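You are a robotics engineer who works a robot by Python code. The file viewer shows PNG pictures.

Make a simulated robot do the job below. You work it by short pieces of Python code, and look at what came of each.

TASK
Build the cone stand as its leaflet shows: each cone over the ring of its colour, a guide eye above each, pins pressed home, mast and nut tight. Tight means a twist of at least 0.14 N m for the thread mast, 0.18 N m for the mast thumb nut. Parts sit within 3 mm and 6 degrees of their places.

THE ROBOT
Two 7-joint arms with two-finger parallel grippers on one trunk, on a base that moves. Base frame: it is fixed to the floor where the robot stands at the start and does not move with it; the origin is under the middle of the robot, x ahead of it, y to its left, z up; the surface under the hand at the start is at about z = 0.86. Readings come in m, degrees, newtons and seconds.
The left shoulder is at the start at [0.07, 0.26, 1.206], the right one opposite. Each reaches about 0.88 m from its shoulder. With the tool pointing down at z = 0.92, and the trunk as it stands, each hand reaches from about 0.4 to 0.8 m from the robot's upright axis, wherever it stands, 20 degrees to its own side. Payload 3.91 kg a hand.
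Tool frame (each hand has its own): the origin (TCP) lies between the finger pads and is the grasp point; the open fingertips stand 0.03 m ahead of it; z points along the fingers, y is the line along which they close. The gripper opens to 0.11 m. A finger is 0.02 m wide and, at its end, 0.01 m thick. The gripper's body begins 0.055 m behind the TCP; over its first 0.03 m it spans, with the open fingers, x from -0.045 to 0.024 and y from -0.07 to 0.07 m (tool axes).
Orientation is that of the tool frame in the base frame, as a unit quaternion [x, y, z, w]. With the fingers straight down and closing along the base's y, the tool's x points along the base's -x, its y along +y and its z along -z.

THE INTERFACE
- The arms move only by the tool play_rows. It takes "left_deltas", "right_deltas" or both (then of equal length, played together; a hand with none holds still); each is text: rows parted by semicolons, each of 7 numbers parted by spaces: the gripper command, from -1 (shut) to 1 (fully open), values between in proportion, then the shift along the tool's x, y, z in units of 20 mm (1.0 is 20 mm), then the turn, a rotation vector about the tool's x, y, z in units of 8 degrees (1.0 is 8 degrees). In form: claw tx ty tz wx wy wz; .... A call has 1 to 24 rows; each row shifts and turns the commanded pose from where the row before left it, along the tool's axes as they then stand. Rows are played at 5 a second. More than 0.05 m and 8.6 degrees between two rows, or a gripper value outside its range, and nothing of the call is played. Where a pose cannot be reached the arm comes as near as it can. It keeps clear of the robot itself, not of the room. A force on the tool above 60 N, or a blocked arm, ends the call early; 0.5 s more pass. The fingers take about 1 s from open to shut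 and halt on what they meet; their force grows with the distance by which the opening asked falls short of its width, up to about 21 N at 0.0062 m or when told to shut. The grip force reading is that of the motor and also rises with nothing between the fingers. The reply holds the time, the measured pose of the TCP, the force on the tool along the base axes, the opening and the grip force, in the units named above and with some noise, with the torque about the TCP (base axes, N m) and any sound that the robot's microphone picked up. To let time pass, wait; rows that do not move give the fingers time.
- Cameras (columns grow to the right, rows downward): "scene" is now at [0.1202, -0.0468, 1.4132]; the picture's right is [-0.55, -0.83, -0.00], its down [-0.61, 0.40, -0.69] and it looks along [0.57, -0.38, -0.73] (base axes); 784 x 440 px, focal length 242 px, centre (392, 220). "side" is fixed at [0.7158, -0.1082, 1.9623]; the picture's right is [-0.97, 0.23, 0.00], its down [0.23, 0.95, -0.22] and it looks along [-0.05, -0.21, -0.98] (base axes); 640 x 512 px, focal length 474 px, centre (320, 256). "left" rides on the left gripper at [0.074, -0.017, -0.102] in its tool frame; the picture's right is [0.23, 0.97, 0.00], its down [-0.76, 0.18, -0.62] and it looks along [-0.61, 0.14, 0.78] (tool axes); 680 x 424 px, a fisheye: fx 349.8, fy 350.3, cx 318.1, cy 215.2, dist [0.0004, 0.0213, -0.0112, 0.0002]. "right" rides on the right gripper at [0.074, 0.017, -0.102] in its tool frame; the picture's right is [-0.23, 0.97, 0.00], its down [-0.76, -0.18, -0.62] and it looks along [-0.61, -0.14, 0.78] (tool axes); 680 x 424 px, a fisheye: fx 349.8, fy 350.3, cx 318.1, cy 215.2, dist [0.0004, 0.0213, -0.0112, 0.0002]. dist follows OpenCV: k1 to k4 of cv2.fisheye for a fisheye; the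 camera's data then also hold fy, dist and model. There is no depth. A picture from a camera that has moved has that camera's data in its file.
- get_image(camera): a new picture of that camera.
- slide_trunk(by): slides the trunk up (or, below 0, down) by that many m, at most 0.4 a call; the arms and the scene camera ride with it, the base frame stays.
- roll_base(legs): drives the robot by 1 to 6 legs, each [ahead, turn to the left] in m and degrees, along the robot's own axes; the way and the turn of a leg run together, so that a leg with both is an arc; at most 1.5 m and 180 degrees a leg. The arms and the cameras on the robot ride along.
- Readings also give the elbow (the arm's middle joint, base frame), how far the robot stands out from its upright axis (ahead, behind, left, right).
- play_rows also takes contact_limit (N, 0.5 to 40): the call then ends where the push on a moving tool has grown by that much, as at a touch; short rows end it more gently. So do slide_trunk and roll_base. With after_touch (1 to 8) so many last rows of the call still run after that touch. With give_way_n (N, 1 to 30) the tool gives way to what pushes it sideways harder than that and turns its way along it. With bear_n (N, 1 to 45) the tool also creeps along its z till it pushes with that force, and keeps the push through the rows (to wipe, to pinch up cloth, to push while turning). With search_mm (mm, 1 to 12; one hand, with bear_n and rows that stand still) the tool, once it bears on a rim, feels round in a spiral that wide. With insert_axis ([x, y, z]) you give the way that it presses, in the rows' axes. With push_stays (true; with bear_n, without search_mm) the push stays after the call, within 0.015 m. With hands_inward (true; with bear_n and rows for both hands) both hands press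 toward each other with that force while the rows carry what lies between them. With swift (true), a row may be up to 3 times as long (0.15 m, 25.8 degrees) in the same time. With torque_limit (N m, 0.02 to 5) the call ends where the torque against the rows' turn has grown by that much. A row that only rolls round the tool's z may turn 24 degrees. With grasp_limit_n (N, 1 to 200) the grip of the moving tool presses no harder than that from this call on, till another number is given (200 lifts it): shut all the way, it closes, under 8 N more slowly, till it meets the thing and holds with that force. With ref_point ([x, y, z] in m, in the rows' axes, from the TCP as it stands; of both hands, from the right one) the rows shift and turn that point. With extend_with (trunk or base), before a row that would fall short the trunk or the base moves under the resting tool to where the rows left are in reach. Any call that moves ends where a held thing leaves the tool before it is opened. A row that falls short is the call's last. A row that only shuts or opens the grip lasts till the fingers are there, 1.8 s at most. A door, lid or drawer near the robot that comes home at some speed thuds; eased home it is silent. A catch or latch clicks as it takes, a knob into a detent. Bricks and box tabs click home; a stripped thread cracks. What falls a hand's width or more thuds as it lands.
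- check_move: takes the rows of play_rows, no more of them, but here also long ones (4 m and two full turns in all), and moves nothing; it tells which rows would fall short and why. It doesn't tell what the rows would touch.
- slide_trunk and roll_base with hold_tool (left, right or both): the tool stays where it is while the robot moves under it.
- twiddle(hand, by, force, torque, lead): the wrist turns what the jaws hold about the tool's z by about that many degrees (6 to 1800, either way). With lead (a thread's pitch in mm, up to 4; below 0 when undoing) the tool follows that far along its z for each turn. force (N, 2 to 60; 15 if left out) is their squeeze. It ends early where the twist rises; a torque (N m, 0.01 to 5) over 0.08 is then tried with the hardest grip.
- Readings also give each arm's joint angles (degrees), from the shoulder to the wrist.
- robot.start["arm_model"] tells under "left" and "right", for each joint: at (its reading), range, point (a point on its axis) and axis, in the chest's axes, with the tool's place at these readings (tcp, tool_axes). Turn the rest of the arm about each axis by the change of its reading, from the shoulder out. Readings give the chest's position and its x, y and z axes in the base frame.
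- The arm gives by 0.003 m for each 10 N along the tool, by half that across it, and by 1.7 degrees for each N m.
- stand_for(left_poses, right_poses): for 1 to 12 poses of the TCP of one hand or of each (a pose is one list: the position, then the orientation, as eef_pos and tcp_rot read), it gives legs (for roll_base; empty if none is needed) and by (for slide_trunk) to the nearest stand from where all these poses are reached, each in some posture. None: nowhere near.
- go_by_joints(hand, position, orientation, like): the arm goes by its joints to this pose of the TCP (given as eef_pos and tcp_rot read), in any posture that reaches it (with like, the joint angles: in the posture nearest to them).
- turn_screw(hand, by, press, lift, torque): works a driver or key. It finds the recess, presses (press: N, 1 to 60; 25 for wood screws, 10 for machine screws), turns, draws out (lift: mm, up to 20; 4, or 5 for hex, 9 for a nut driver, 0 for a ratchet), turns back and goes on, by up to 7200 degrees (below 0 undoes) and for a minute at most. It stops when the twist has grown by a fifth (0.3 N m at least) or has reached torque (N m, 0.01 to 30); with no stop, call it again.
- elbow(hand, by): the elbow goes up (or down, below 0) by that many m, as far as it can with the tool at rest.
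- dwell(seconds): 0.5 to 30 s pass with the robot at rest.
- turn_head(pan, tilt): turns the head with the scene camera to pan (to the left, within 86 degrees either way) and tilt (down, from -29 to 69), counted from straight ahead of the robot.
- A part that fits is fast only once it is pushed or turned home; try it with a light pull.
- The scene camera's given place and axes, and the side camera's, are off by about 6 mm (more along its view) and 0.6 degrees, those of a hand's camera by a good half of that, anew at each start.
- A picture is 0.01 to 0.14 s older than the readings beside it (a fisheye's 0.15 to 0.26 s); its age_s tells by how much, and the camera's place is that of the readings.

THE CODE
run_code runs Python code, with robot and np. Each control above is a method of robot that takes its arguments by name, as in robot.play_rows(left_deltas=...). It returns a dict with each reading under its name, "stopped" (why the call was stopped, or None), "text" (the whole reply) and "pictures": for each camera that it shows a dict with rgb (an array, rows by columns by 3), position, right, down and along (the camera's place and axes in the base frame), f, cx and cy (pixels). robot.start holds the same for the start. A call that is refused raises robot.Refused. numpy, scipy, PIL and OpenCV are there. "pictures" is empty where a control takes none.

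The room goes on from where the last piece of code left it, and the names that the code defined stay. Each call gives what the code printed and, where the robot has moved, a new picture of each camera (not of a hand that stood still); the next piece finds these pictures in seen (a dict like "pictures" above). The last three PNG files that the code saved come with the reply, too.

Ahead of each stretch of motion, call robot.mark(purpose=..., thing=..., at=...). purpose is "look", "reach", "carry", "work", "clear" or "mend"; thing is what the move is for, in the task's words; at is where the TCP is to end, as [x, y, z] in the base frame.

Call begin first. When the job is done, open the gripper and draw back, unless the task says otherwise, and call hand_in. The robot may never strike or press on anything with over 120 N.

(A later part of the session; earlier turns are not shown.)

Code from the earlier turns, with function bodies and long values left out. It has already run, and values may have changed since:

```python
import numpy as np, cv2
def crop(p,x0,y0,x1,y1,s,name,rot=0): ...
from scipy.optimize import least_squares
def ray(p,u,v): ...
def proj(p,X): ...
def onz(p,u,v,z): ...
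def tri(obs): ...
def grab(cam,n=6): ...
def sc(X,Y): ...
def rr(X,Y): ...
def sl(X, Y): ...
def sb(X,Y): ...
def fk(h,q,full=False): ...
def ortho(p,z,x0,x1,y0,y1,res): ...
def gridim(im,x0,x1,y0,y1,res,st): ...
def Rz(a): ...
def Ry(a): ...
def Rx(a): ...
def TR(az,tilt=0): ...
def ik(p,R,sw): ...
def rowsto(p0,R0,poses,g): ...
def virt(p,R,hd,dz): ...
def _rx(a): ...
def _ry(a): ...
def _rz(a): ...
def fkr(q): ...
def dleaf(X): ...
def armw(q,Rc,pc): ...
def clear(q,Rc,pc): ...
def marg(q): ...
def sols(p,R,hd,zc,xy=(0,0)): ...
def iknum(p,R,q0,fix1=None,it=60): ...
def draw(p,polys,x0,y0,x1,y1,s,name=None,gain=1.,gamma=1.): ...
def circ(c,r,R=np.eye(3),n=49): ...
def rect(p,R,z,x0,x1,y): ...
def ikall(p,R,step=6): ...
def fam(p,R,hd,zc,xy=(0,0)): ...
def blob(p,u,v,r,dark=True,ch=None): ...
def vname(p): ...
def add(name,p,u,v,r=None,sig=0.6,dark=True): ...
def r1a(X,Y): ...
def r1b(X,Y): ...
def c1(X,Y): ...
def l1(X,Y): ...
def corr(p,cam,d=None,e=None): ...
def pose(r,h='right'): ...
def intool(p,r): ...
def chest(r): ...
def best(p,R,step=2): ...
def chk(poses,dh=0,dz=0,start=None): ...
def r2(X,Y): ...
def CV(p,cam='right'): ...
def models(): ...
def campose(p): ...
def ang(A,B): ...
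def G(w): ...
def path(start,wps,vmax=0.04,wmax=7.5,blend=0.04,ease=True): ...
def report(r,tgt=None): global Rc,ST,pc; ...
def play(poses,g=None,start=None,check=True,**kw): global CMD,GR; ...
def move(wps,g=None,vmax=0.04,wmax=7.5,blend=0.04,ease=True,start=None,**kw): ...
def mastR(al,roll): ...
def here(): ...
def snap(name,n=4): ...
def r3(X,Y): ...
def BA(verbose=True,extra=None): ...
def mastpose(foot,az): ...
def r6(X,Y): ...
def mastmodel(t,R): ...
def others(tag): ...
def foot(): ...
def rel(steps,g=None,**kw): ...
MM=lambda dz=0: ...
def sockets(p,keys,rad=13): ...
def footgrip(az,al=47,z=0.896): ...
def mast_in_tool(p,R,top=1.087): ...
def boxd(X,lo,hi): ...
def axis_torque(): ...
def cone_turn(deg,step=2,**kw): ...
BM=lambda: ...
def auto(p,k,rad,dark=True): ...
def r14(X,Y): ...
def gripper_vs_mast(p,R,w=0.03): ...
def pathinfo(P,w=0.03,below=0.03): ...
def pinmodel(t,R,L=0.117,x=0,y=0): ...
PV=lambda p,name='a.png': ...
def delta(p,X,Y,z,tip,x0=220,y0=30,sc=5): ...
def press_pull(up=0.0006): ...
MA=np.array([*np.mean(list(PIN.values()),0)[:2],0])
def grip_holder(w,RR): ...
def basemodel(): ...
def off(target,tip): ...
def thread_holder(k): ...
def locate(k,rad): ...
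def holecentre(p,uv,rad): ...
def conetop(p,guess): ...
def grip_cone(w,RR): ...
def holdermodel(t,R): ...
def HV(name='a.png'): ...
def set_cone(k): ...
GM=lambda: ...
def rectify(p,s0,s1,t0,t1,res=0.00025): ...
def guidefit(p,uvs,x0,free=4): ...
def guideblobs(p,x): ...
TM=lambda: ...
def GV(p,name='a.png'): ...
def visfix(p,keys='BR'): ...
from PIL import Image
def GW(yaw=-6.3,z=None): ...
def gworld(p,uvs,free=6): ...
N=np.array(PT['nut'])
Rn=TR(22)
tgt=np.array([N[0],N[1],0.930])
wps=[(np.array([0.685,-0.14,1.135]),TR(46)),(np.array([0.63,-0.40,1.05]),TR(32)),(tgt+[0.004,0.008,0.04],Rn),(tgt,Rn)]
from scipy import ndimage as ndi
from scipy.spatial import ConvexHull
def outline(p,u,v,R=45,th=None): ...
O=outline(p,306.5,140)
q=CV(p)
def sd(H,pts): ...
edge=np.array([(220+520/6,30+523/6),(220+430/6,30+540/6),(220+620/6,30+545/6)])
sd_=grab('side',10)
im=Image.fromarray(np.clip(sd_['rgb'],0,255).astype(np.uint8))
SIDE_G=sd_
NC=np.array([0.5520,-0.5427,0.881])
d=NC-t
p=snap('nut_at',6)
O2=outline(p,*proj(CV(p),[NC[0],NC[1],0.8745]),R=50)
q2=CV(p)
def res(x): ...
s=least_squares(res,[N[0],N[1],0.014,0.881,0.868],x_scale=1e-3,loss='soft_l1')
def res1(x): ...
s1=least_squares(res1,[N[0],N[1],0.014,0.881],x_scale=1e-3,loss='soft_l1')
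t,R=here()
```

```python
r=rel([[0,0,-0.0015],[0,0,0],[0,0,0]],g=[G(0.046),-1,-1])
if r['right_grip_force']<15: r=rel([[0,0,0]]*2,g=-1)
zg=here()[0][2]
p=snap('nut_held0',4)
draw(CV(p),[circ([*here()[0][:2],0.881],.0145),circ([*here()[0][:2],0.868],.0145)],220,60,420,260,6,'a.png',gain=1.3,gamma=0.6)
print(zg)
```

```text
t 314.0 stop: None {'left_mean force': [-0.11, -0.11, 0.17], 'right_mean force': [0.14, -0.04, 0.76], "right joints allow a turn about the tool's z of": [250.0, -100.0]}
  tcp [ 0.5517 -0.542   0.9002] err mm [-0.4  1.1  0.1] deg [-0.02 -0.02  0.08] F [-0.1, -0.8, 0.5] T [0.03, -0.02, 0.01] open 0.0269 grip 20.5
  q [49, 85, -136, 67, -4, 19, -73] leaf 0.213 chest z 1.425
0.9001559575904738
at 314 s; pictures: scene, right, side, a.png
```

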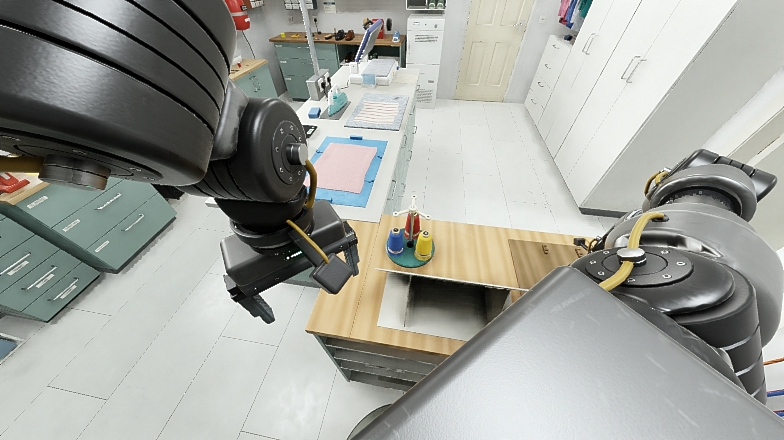

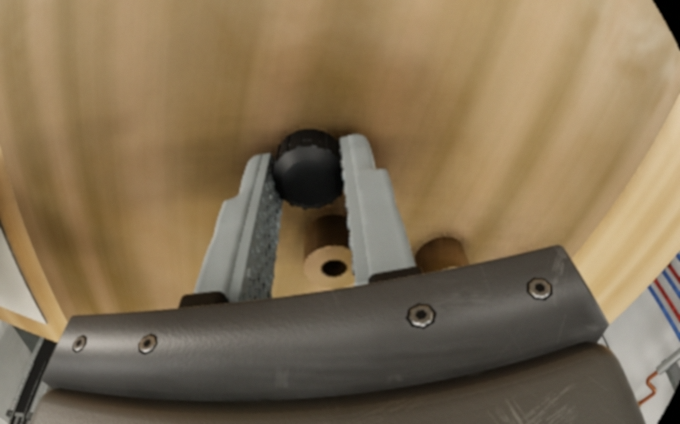

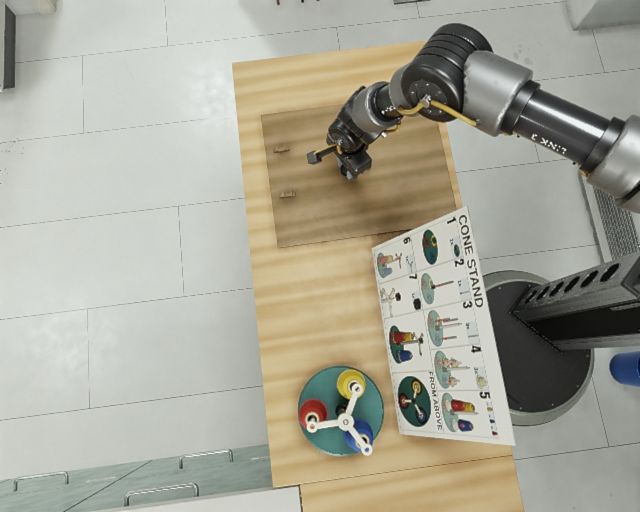

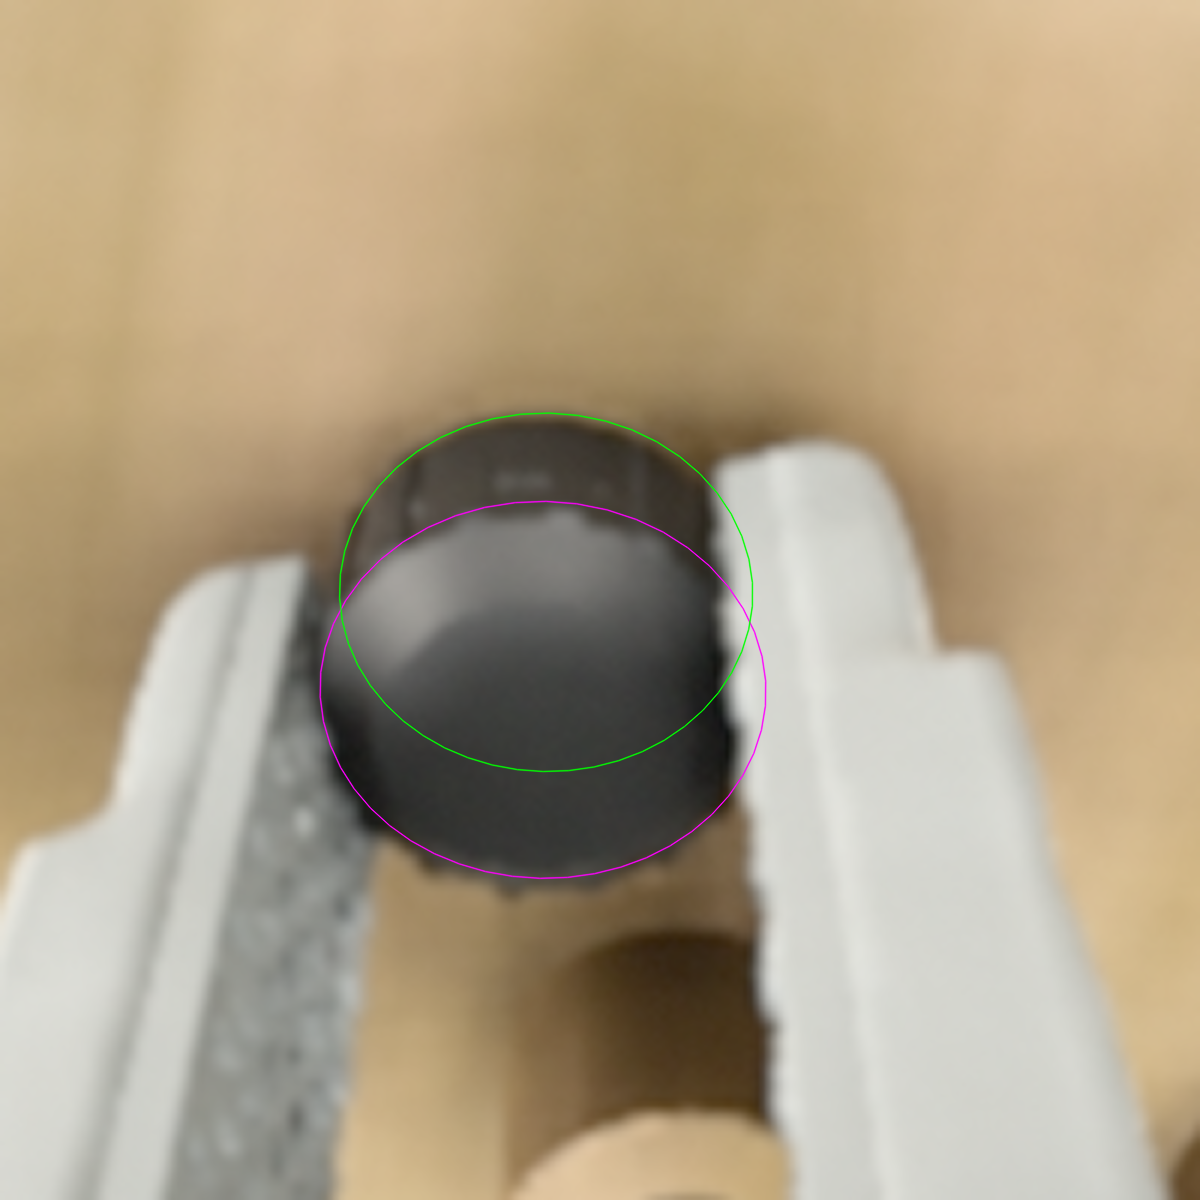

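```python
ntip=np.array([-0.0008,-0.0001,0.0325])
Rm=TR(53.7); tg=np.array([0.7005,0.0008,1.125])
robot.mark(purpose='carry',thing='mast thumb nut',at=[0.7005,0.001,1.118])
t,R=here()
wps=[(t+[0.003,0.004,0.06],R),(np.array([0.63,-0.40,1.05]),TR(32)),(np.array([0.69,-0.12,1.15]),TR(48)),(tg+[0,-0.002,0.028],Rm),(tg,Rm)]
P=path(here(),wps,0.04,7.5,0.04,True); pathinfo(P,0.027,0.033)
print(np.array([a for a,b in P])[-7:].round(4))
r=play(P,-1)
p=snap('nut_over',5)
AX=np.array([0.7005,0.0011,0])+np.r_[(Rm@np.array([-0.0009,-0.0002,0]))[:2],0]
print(AX); off(AX+[0,0,1.0863],ntip); visfix(p)
def NV(p,name='a.png',yaw=-4.9):
    t,R=p['tcp']
    draw(CV(p),TM()[3:]+GW(yaw,1.0778)+[circ(t+R@ntip,.0145),circ(t+R@(ntip-[0,0,.013]),.0145)],130,0,500,290,3.8,name,gamma=0.8)
NV(p)
```

```text
rows 19 leaflet 0.138 mast 0.010
[[ 0.6787 -0.1729  1.1311]
 [ 0.6861 -0.1367  1.1431]
 [ 0.6916 -0.0993  1.1498]
 [ 0.6953 -0.0606  1.1515]
 [ 0.6987 -0.0218  1.1525]
 [ 0.7005 -0.0007  1.1423]
 [ 0.7005  0.0008  1.125 ]]
t 318.4 stop: None {"right joints allow a turn about the tool's z of": [240.0, -110.0]}
  tcp [ 0.7022 -0.0008  1.1247] err mm [ 1.7 -1.6 -0.3] deg [ 0.11 -0.34 -0.27] F [0.8, 0.4, 0.3] T [-0.01, 0.01, -0.02] open 0.0269 grip 21.3
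  q [102, 45, -121, 84, -68, 10, -68] leaf 0.237 chest z 1.4256
[0.6998 0.0005 0.    ]
  offset mm [-2.   1.8 -5.9]
  pins seen off mm [[-0.4, 0.1, 0.0], [-0.4, -0.5, 0.0]]
at 318 s; pictures: scene, right, side, a.png
```

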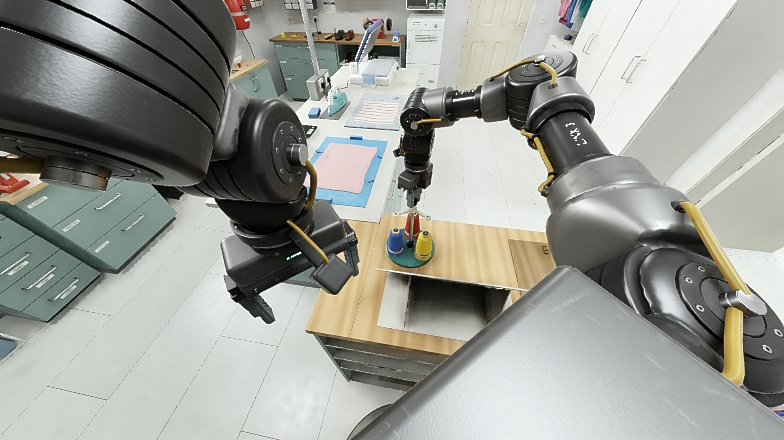

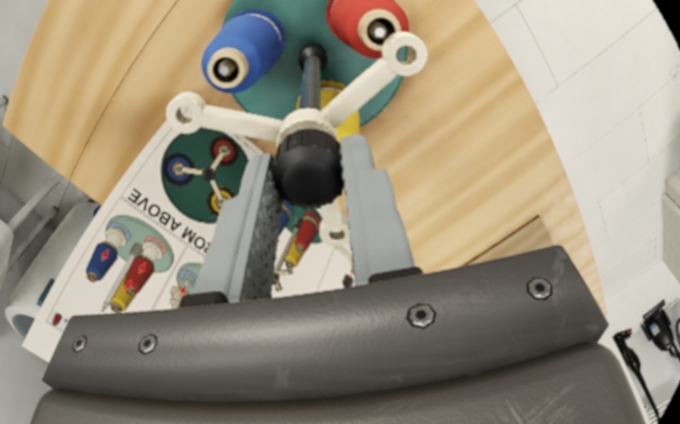

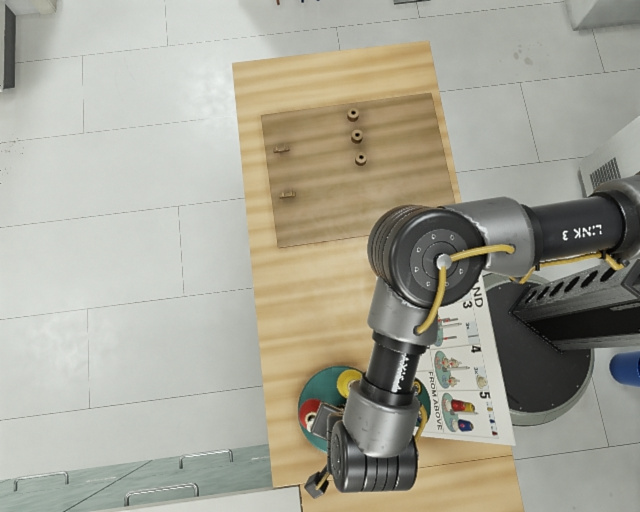

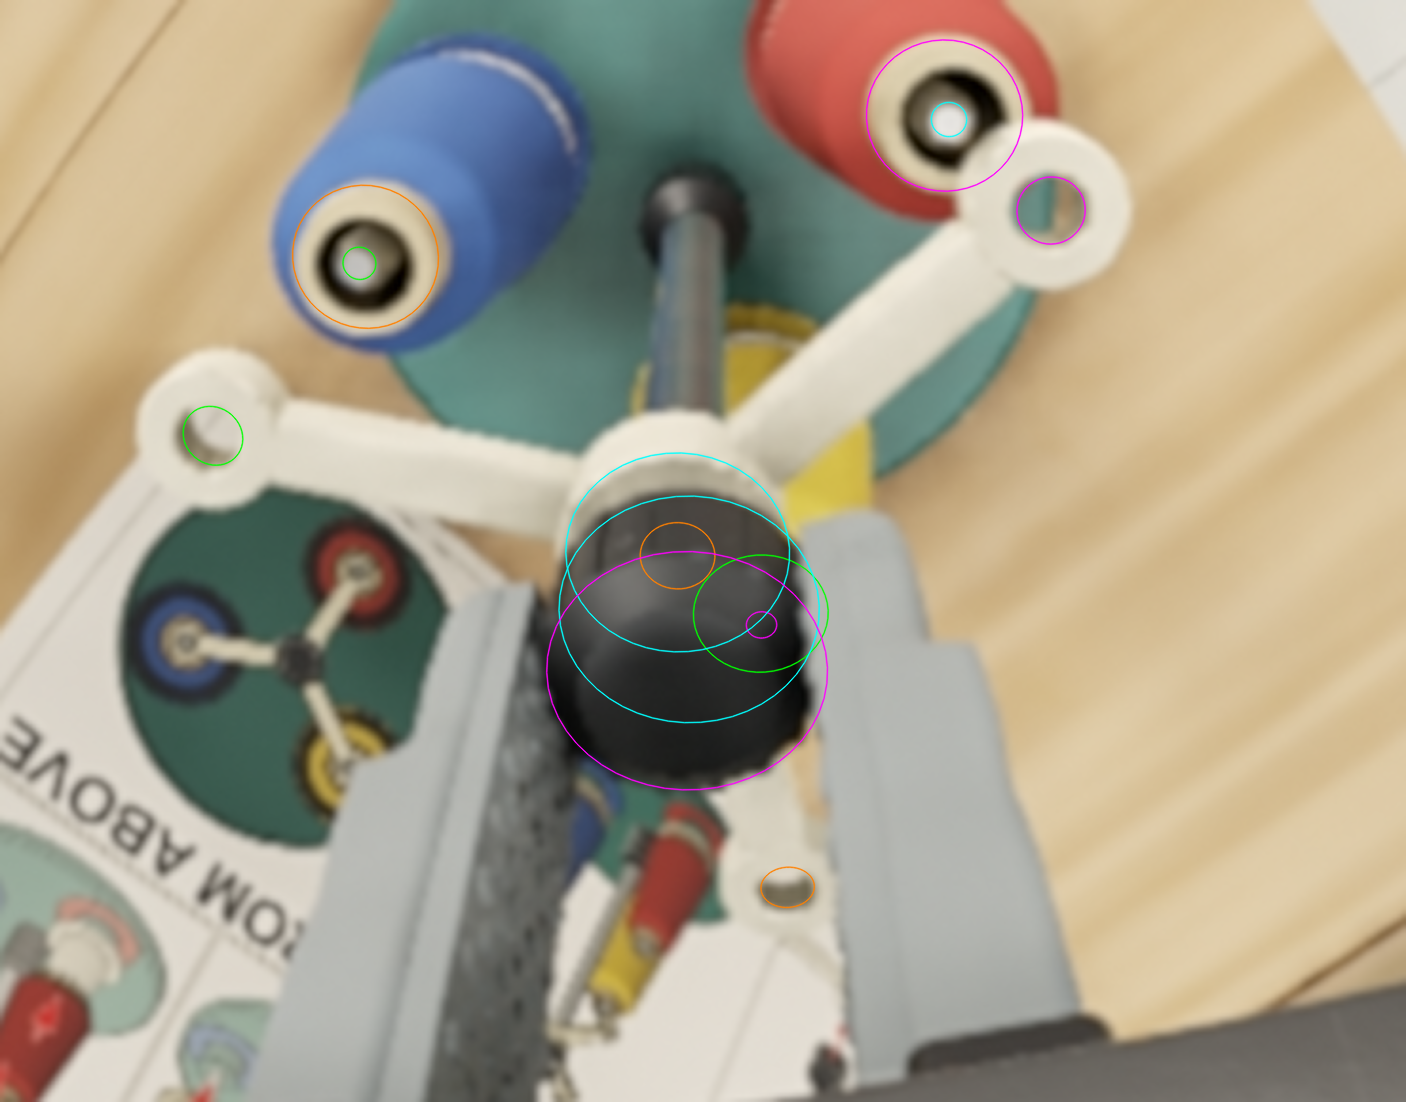

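```python
p=snap('nut_over2',10)
t,R=p['tcp']
draw(CV(p),[circ(t+R@np.array([0,0,0.0192]),.0145),circ(t+R@np.array([0,0,0.0322]),.0145),circ(MA+[0,0,1.0778],.0135)],220,60,420,260,6,'a.png',gain=1.3,gamma=0.6)
uv=[None,(130+1052/3.8,208/3.8),(130+211/3.8,436/3.8),(130+786/3.8,888/3.8)]
xg=gworld(p,uv,4)
```

```text
guide [0.701  0.0002 1.0783] yaw,tx,ty [-4.89  0.    0.  ] res [-0.1  0.2 -0.2 -0.2  0.3  0. ]
at 318 s; pictures: a.png
```

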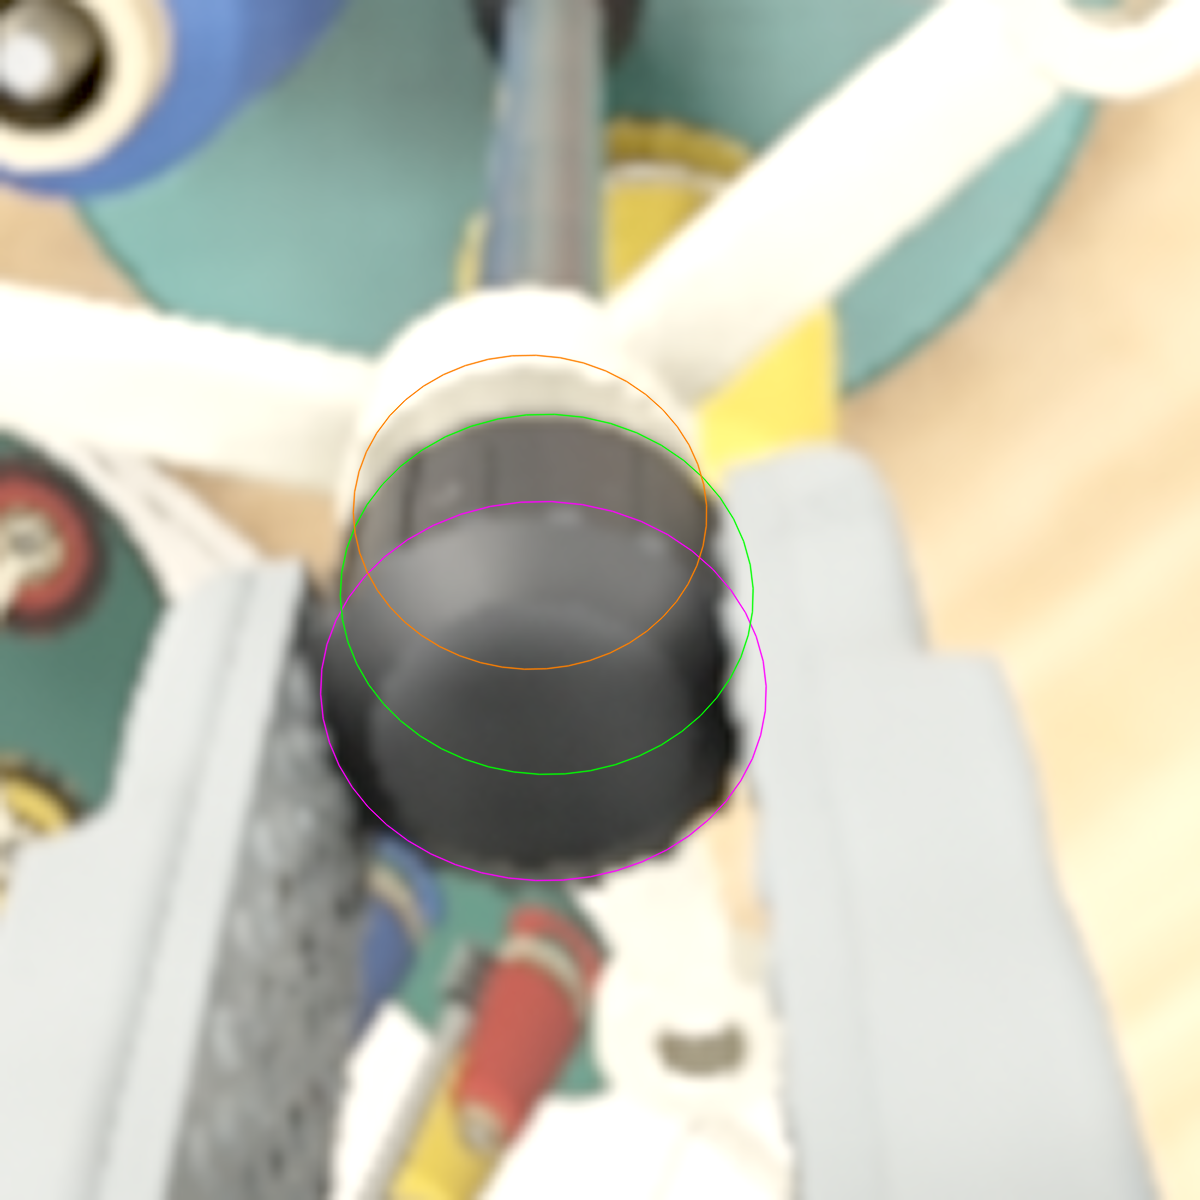

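```python
ntip=np.array([-0.0003,0,0.0325]); AX=np.array([0.7005,0.0003,0])
t,R=here(); P=[]
pp=t+[-0.0013,0.001,-0.001]; P.append((pp,Rm))
for dz in [0.002,0.002,0.0015,0.0015,0.0015,0.0015,0.0015,0.0015]:
    pp=pp-[0,0,dz]; P.append((pp,Rm))
r=play(P,-1,check=False,contact_limit=4)
off(AX+[0,0,1.0863],ntip)
p=snap('nut_touch',5); visfix(p); NV(p)
```

```text
t 320.3 stop: stopped in row 7 (right hand): the force on the tool changed by as much as was asked; the commanded pose now lies on the row's line, as far along as the tool got {"right joints allow a turn about the tool's z of": [240.0, -110.0], 'stopped in row 7 (right hand)': "the force on the tool changed by as much as was asked; the commanded pose now lies on the row's line, as far along as the tool got"}
  tcp [0.7007 0.0011 1.1178] err mm [-0.2  0.9  7. ] deg [0.04 0.26 0.19] F [-0.3, -0.3, 1.0] T [-0.01, 0.01, 0.0] open 0.0269 grip 20.9
  q [101, 45, -121, 83, -68, 10, -68] leaf 0.232 chest z 1.4255
  offset mm [ 0.1 -0.6  1. ]
  pins seen off mm [[-0.3, 0.5, 0.0], [-0.7, 0.2, 0.0]]
at 320 s; pictures: scene, right, side, a.png
```

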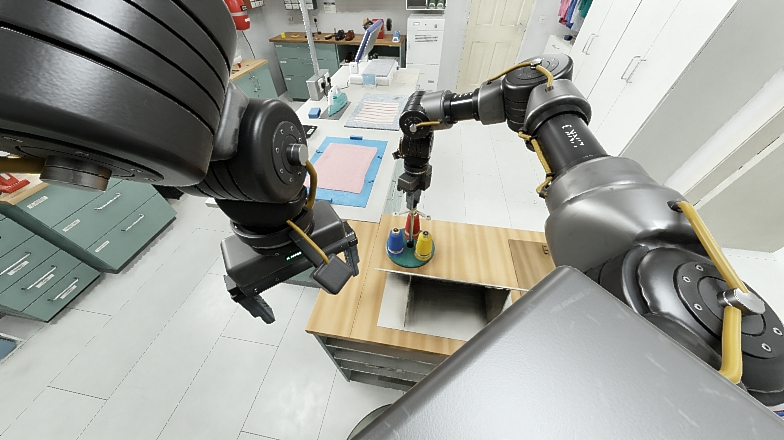

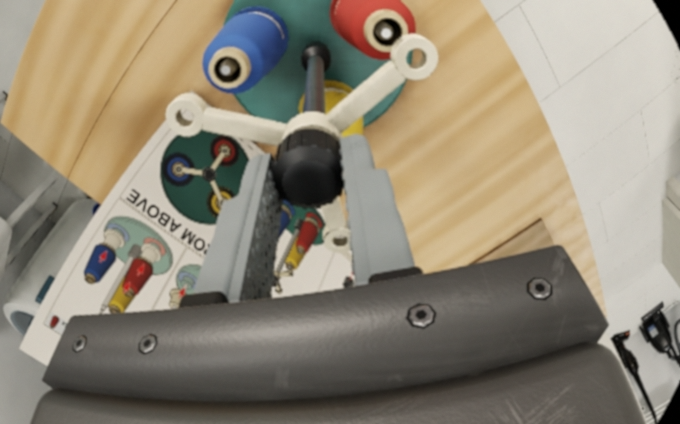

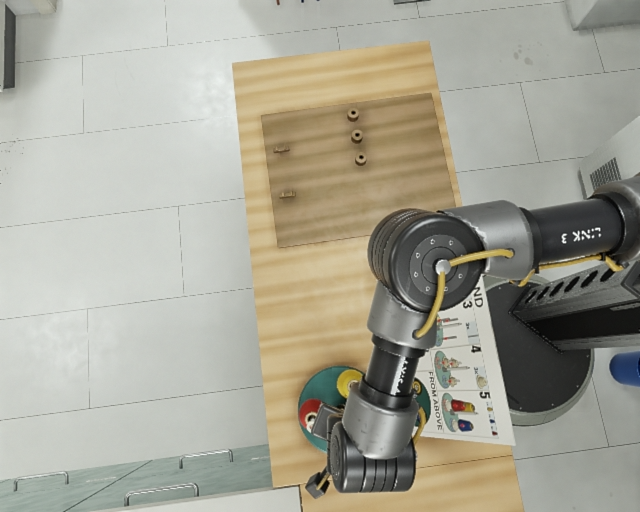

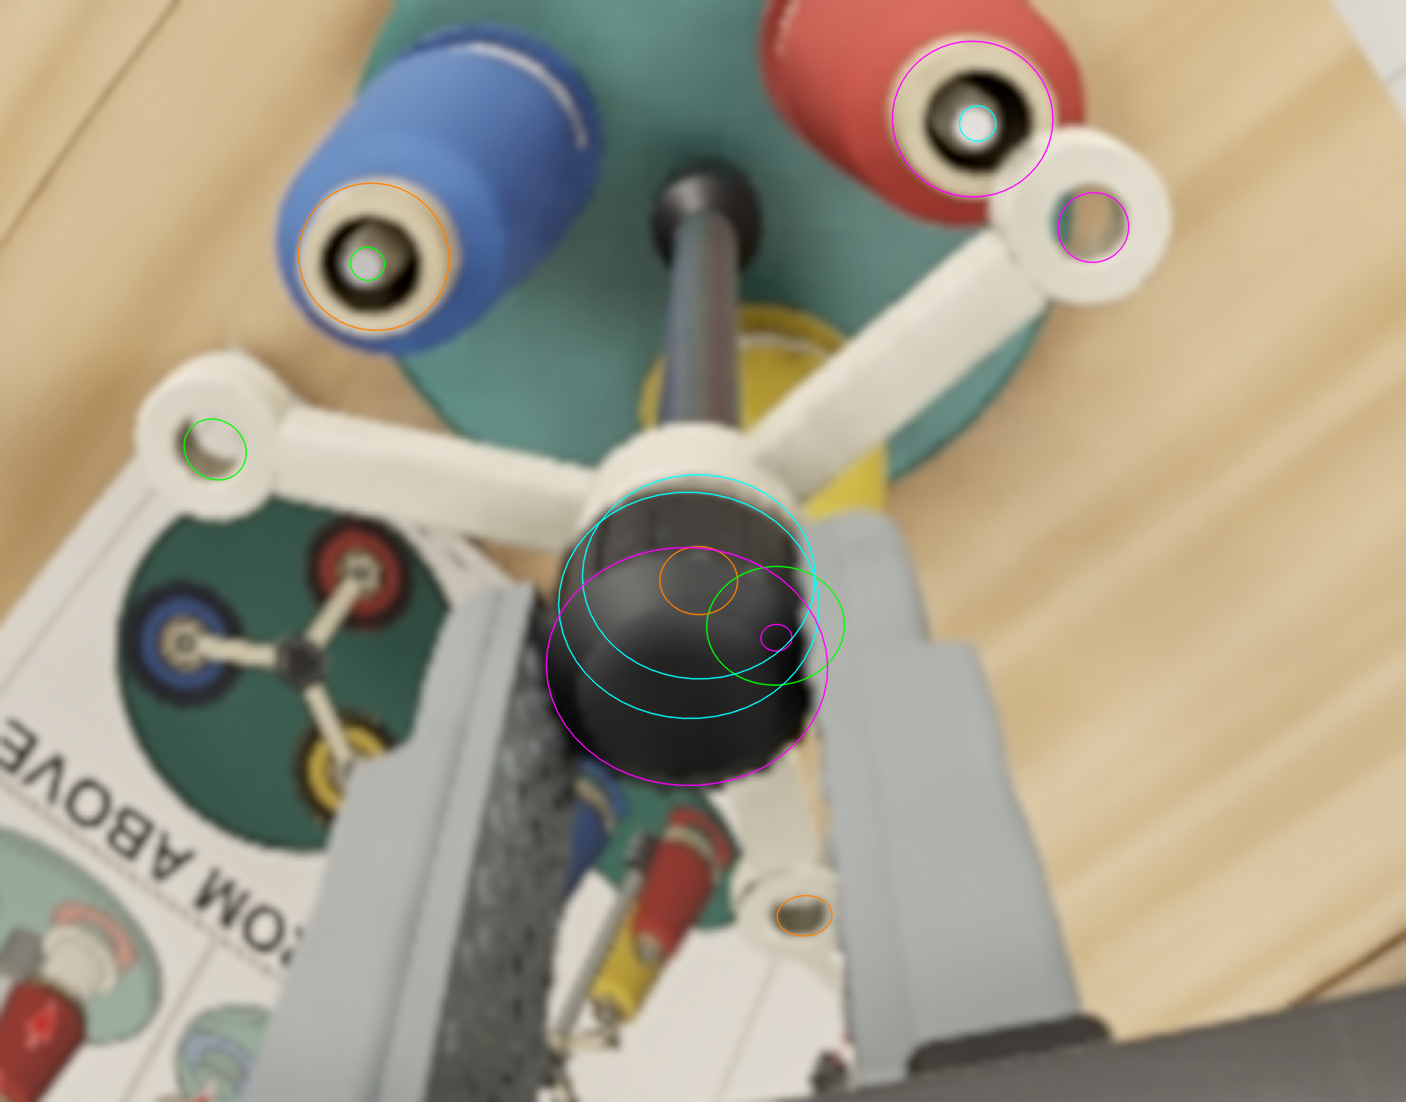

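```python
p=snap('nut_touch2',10)
def tiles(p,C,name='b.png',h=32,s=10):
    im=Image.fromarray(np.clip(p['rgb'],0,255).astype(np.uint8)); W=Image.new('RGB',(4*h*s,4*h*s))
    for i,(u,v) in enumerate(C):
        W.paste(im.crop((u-h,v-h,u+h,v+h)).resize((2*h*s,2*h*s),Image.BICUBIC),((i%2)*2*h*s,(i//2)*2*h*s))
    W.save(name)
tiles(p,[(312,133),(417,58),(186,117),(340,240)])
uv=[None,(130+1089/3.8,221/3.8),(130+211/3.8,446/3.8),(130+800/3.8,913/3.8)]
x=guidefit(p,uv,np.array([0,0,0.04,0,0,0.]))
gworld(p,uv,4)
r=robot.dwell(seconds=1.0); report(r)
```

```text
guide in tool mm [-378.7  -96.8  841.3] deg [-170.83    0.      0.  ] res [ -84.1   89.6  112.8   32.5  -27.5 -118.7]
guide [0.7009 0.0007 1.0777] yaw,tx,ty [-4.87  0.    0.  ] res [-0.1  0.2 -0.2 -0.1  0.3 -0.1]
t 321.3 stop: None {'left_mean force': [0.03, -0.01, 0.27], 'right_mean force': [-0.35, -1.31, 0.94]}
  tcp [0.7006 0.0013 1.1178]  F [-0.9, -1.7, 0.5] T [-0.07, 0.04, -0.03] open 0.0269 grip 20.6
  q [101, 44, -121, 83, -68, 10, -68] leaf 0.233 chest z 1.4256
at 321 s; pictures: scene, side, b.png
```

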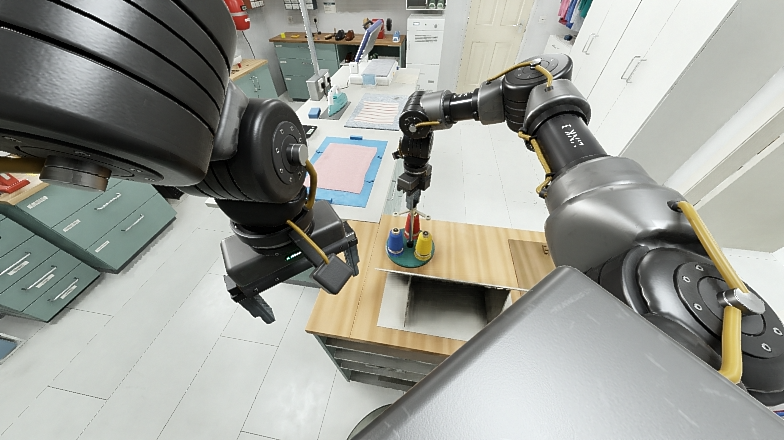

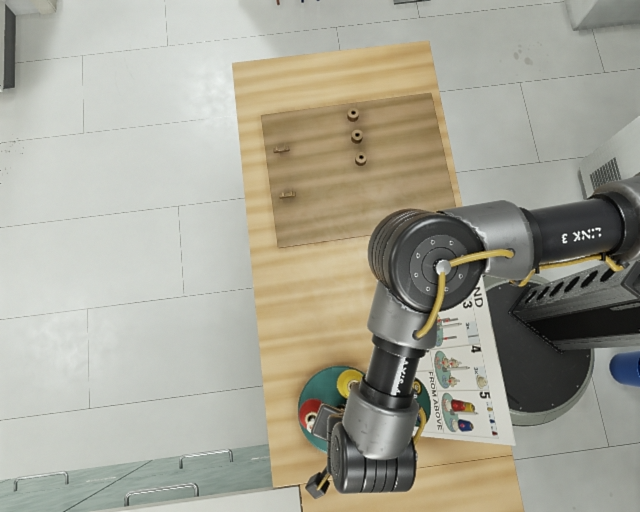

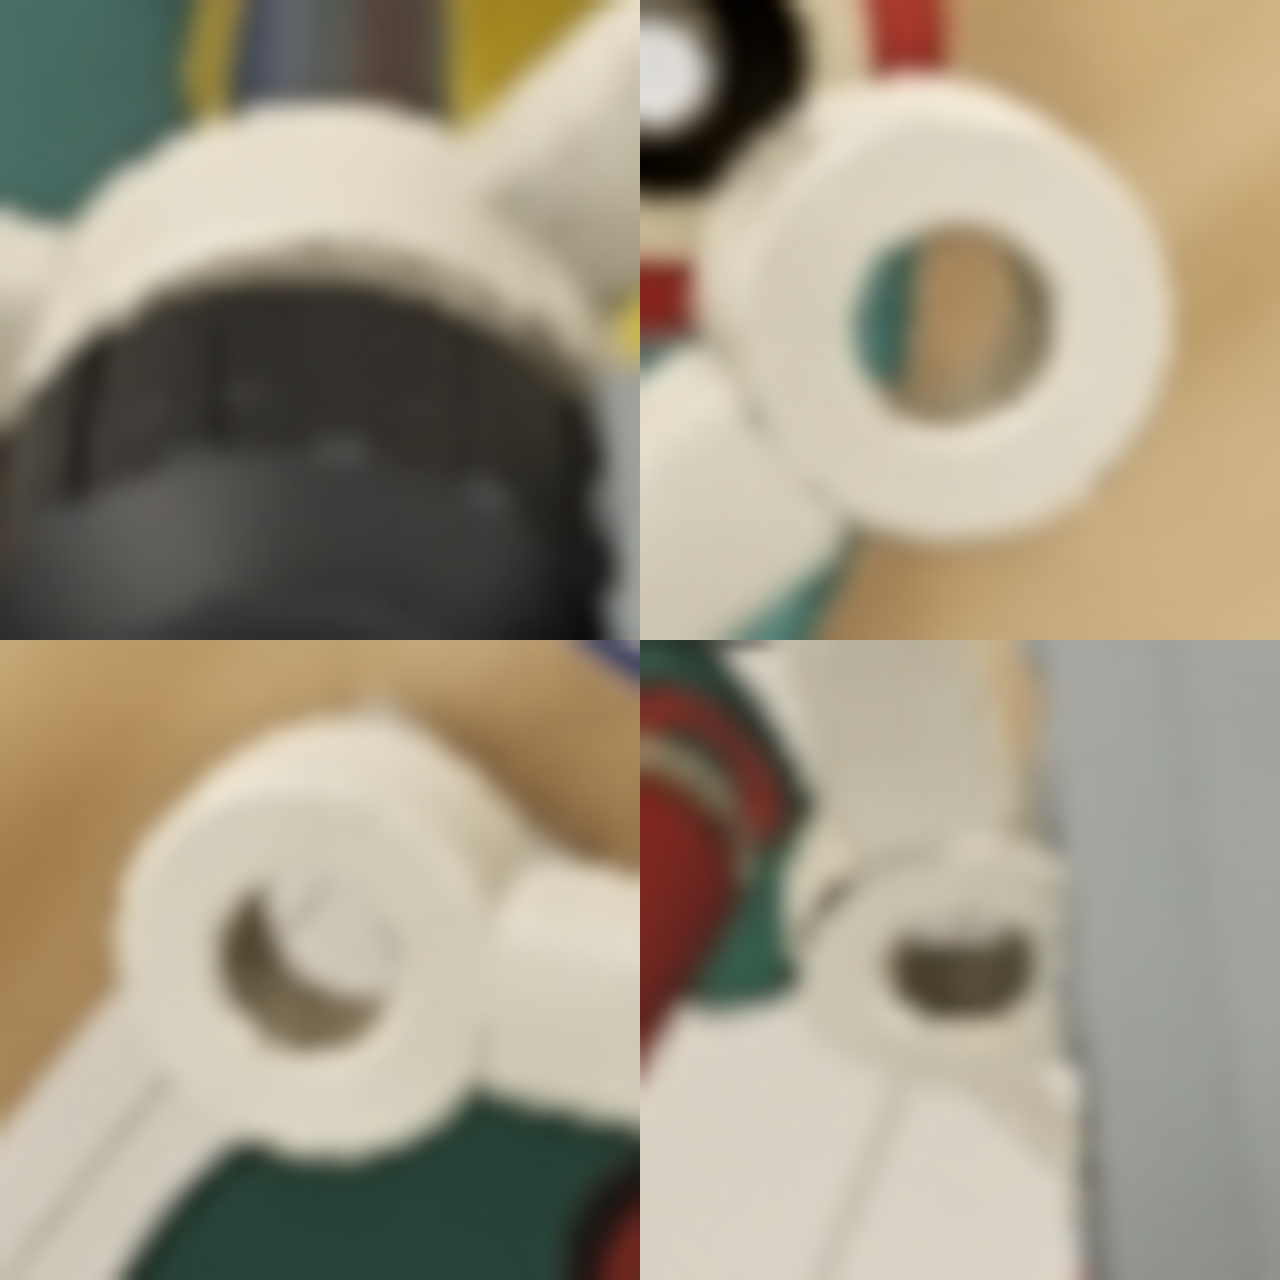

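```python
robot.mark(purpose='work',thing='mast thumb nut',at=[0.7006,0.001,1.111])
R=here()[1]; d=R.T@np.array([0,-0.0003,0])/0.02
rows=';'.join(['-1 %.4f %.4f 0 0 0 1'%(d[0],d[1])]+['-1 0 0 0 0 0 2']+['-1 0 0 0 0 0 2.5']*8+['-1 0 0 0 0 0 1.5'])
print(robot.check_move(right_deltas=rows)['text'])
r=robot.play_rows(right_deltas=rows,bear_n=3,torque_limit=0.15); report(r)
p=snap('nut_s1',4); NV(p)
```

```text
every row is in reach
t 323.9 stop: None {"right joints allow a turn about the tool's z of": [50.0, -310.0]}
  tcp [0.701  0.0013 1.1138]  F [2.7, 0.1, 5.4] T [-0.03, 0.0, 0.03] open 0.0269 grip 20.6
  q [85, 47, -91, 78, -85, -2, 120] leaf 0.233 chest z 1.426
at 324 s; pictures: scene, right, side, a.png
```

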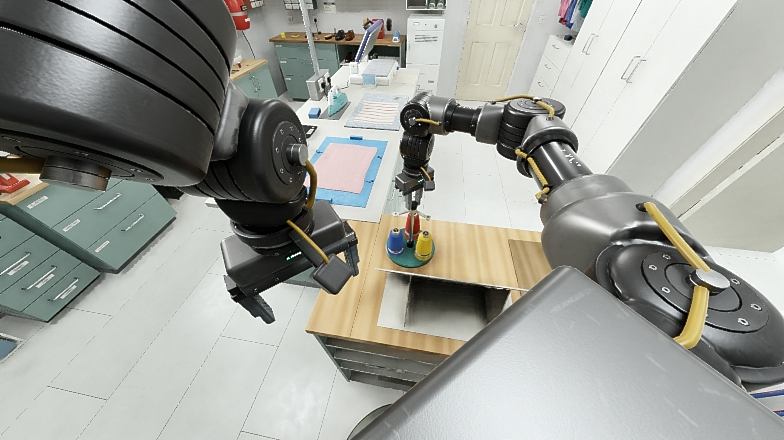

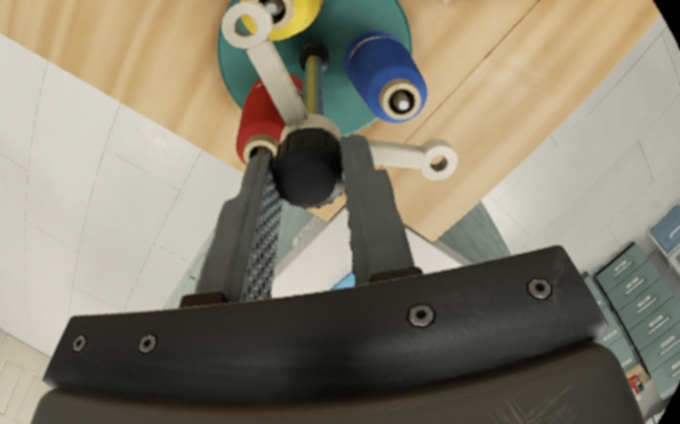

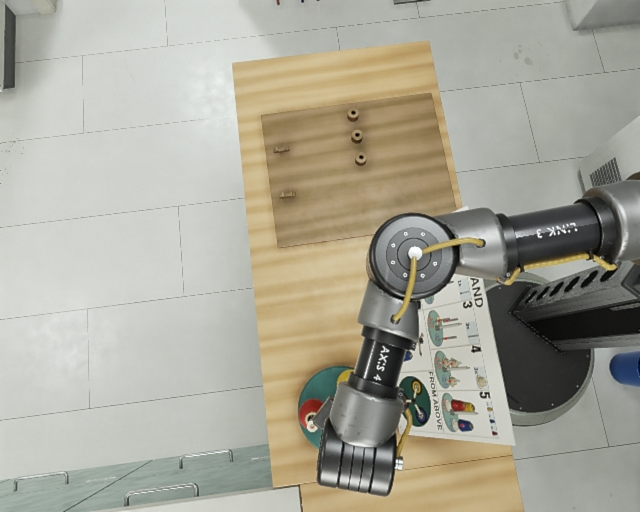

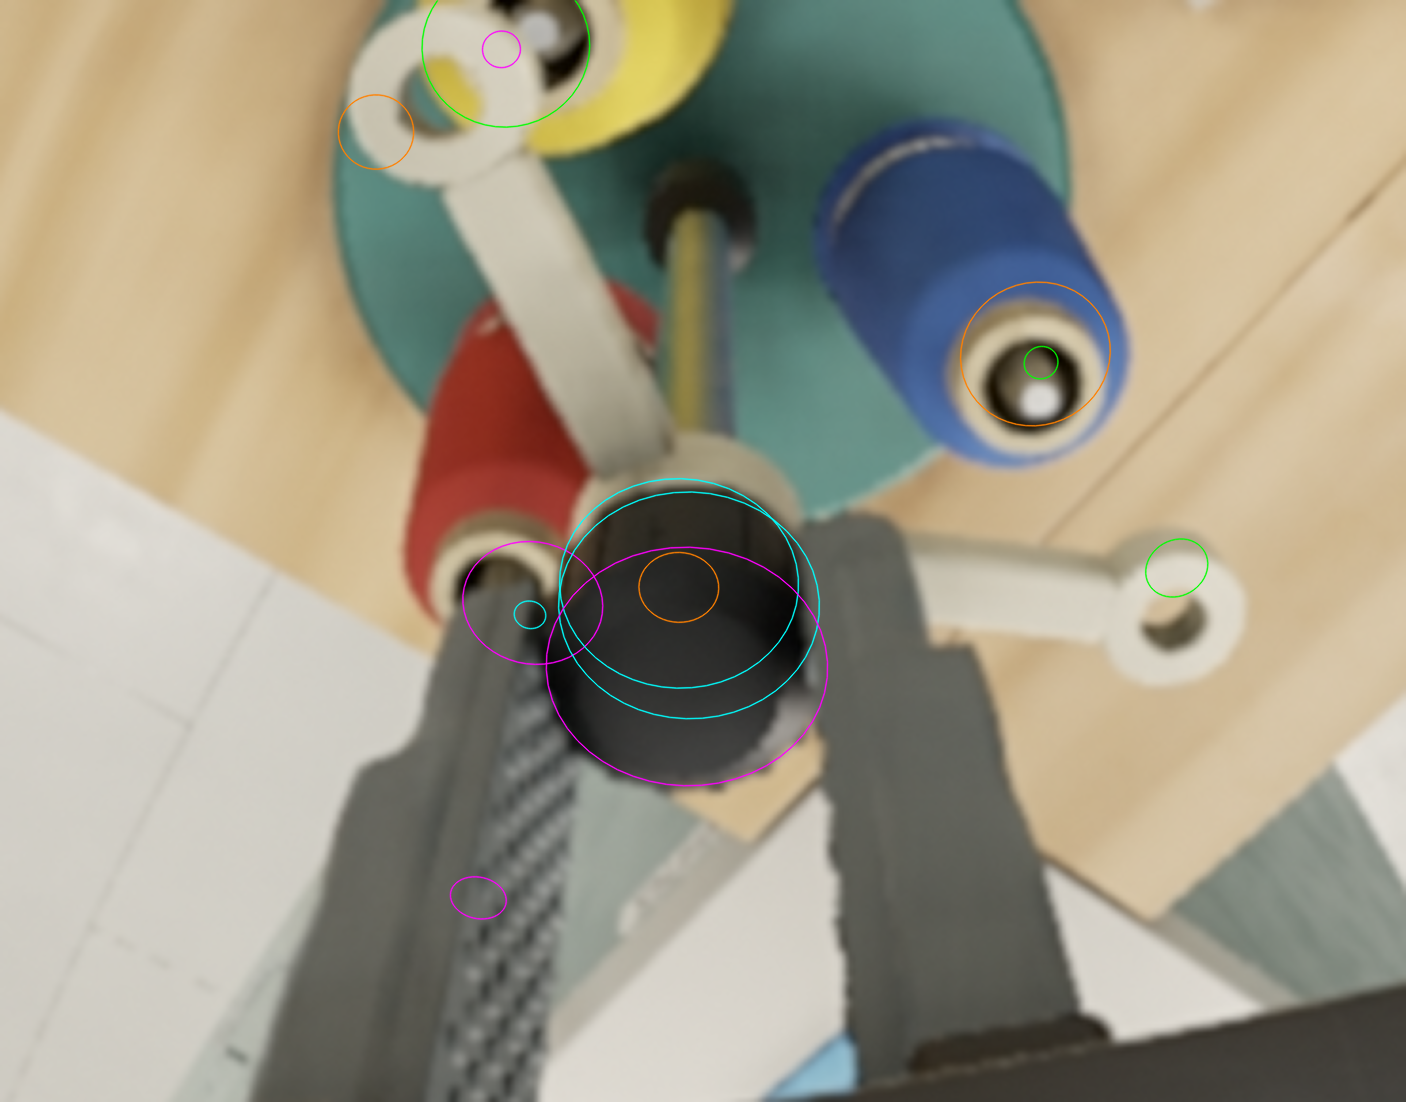

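```python
t,R=p['tcp']; print(t,np.degrees(np.arctan2(R[1,0],R[0,0])))
t,R=here(); print(t,np.degrees(np.arctan2(R[1,0],R[0,0])),R[:,2])
print(r['text'])
s2=grab('side',8); c2=grab('scene',8)
W=Image.new('RGB',(1400,1400))
U=lambda a:Image.fromarray(np.clip(a['rgb'],0,255).astype(np.uint8))
W.paste(U(SIDE_G).crop((290,360,390,460)).resize((700,700),Image.BICUBIC),(0,0))
W.paste(U(s2).crop((290,360,390,460)).resize((700,700),Image.BICUBIC),(700,0))
W.paste(U(seen['scene']).crop((372,195,452,275)).resize((700,700),Image.BICUBIC),(0,700))
W.paste(U(c2).crop((372,195,452,275)).resize((700,700),Image.BICUBIC),(700,700))
W.save('b.png')
p=snap('nut_s1b',6); NV(p)
draw(CV(c2,'scene'),TM()[3:]+GW(-4.9,1.0778),372,195,452,275,12,'c.png')
```

```text
[0.701  0.0013 1.1138] -142.3927577379269
[0.701  0.0013 1.1138] -142.3927577379269 [-0.     -0.0006 -1.    ]
time_s: 323.9
left_eef_pos: [0.2784, 0.1502, 1.344]
left_tcp_rot: [-0.316, 0.949, 0.001, 0.0]
left_wrist_force: [-0.4, 0.0, 0.7]
left_torque: [0.0, 0.01, -0.04]
left_opening: 0.1102
left_grip_force: 0.0
left_joint angles: [132.1, -5.5, -93.0, 117.6, -61.5, 32.9, -139.4]
left_elbow: [0.1627, 0.3607, 1.6768]
right_eef_pos: [0.7014, 0.0016, 1.1147]
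right_tcp_rot: [-0.322, 0.947, 0.0, 0.001]
right_wrist_force: [2.7, 0.1, 5.4]
right_torque: [-0.03, 0.0, 0.03]
right_opening: 0.0269
right_grip_force: 20.6
right_joint angles: [85.4, 47.0, -91.2, 78.2, -85.0, -2.1, 120.5]
right_elbow: [0.5885, -0.2058, 1.4021]
right joints allow a turn about the tool's z of: [50.0, -310.0]
trunk travel left (down, up): [-0.936, 0.004]
robot x, y, heading: [-0.0022, -0.0019, 36.7]
stands out: [0.617, 0.284, 0.323, 0.585]
chest position: [0.001, 0.0012, 1.426]
chest axes: [[0.8004, 0.5994, -0.0001], [-0.5994, 0.8004, 0.0], [0.0001, 0.0, 1.0]]
head pan, tilt: [-33.5, 46.6]
at 324 s; pictures: b.png, a.png, c.png
```

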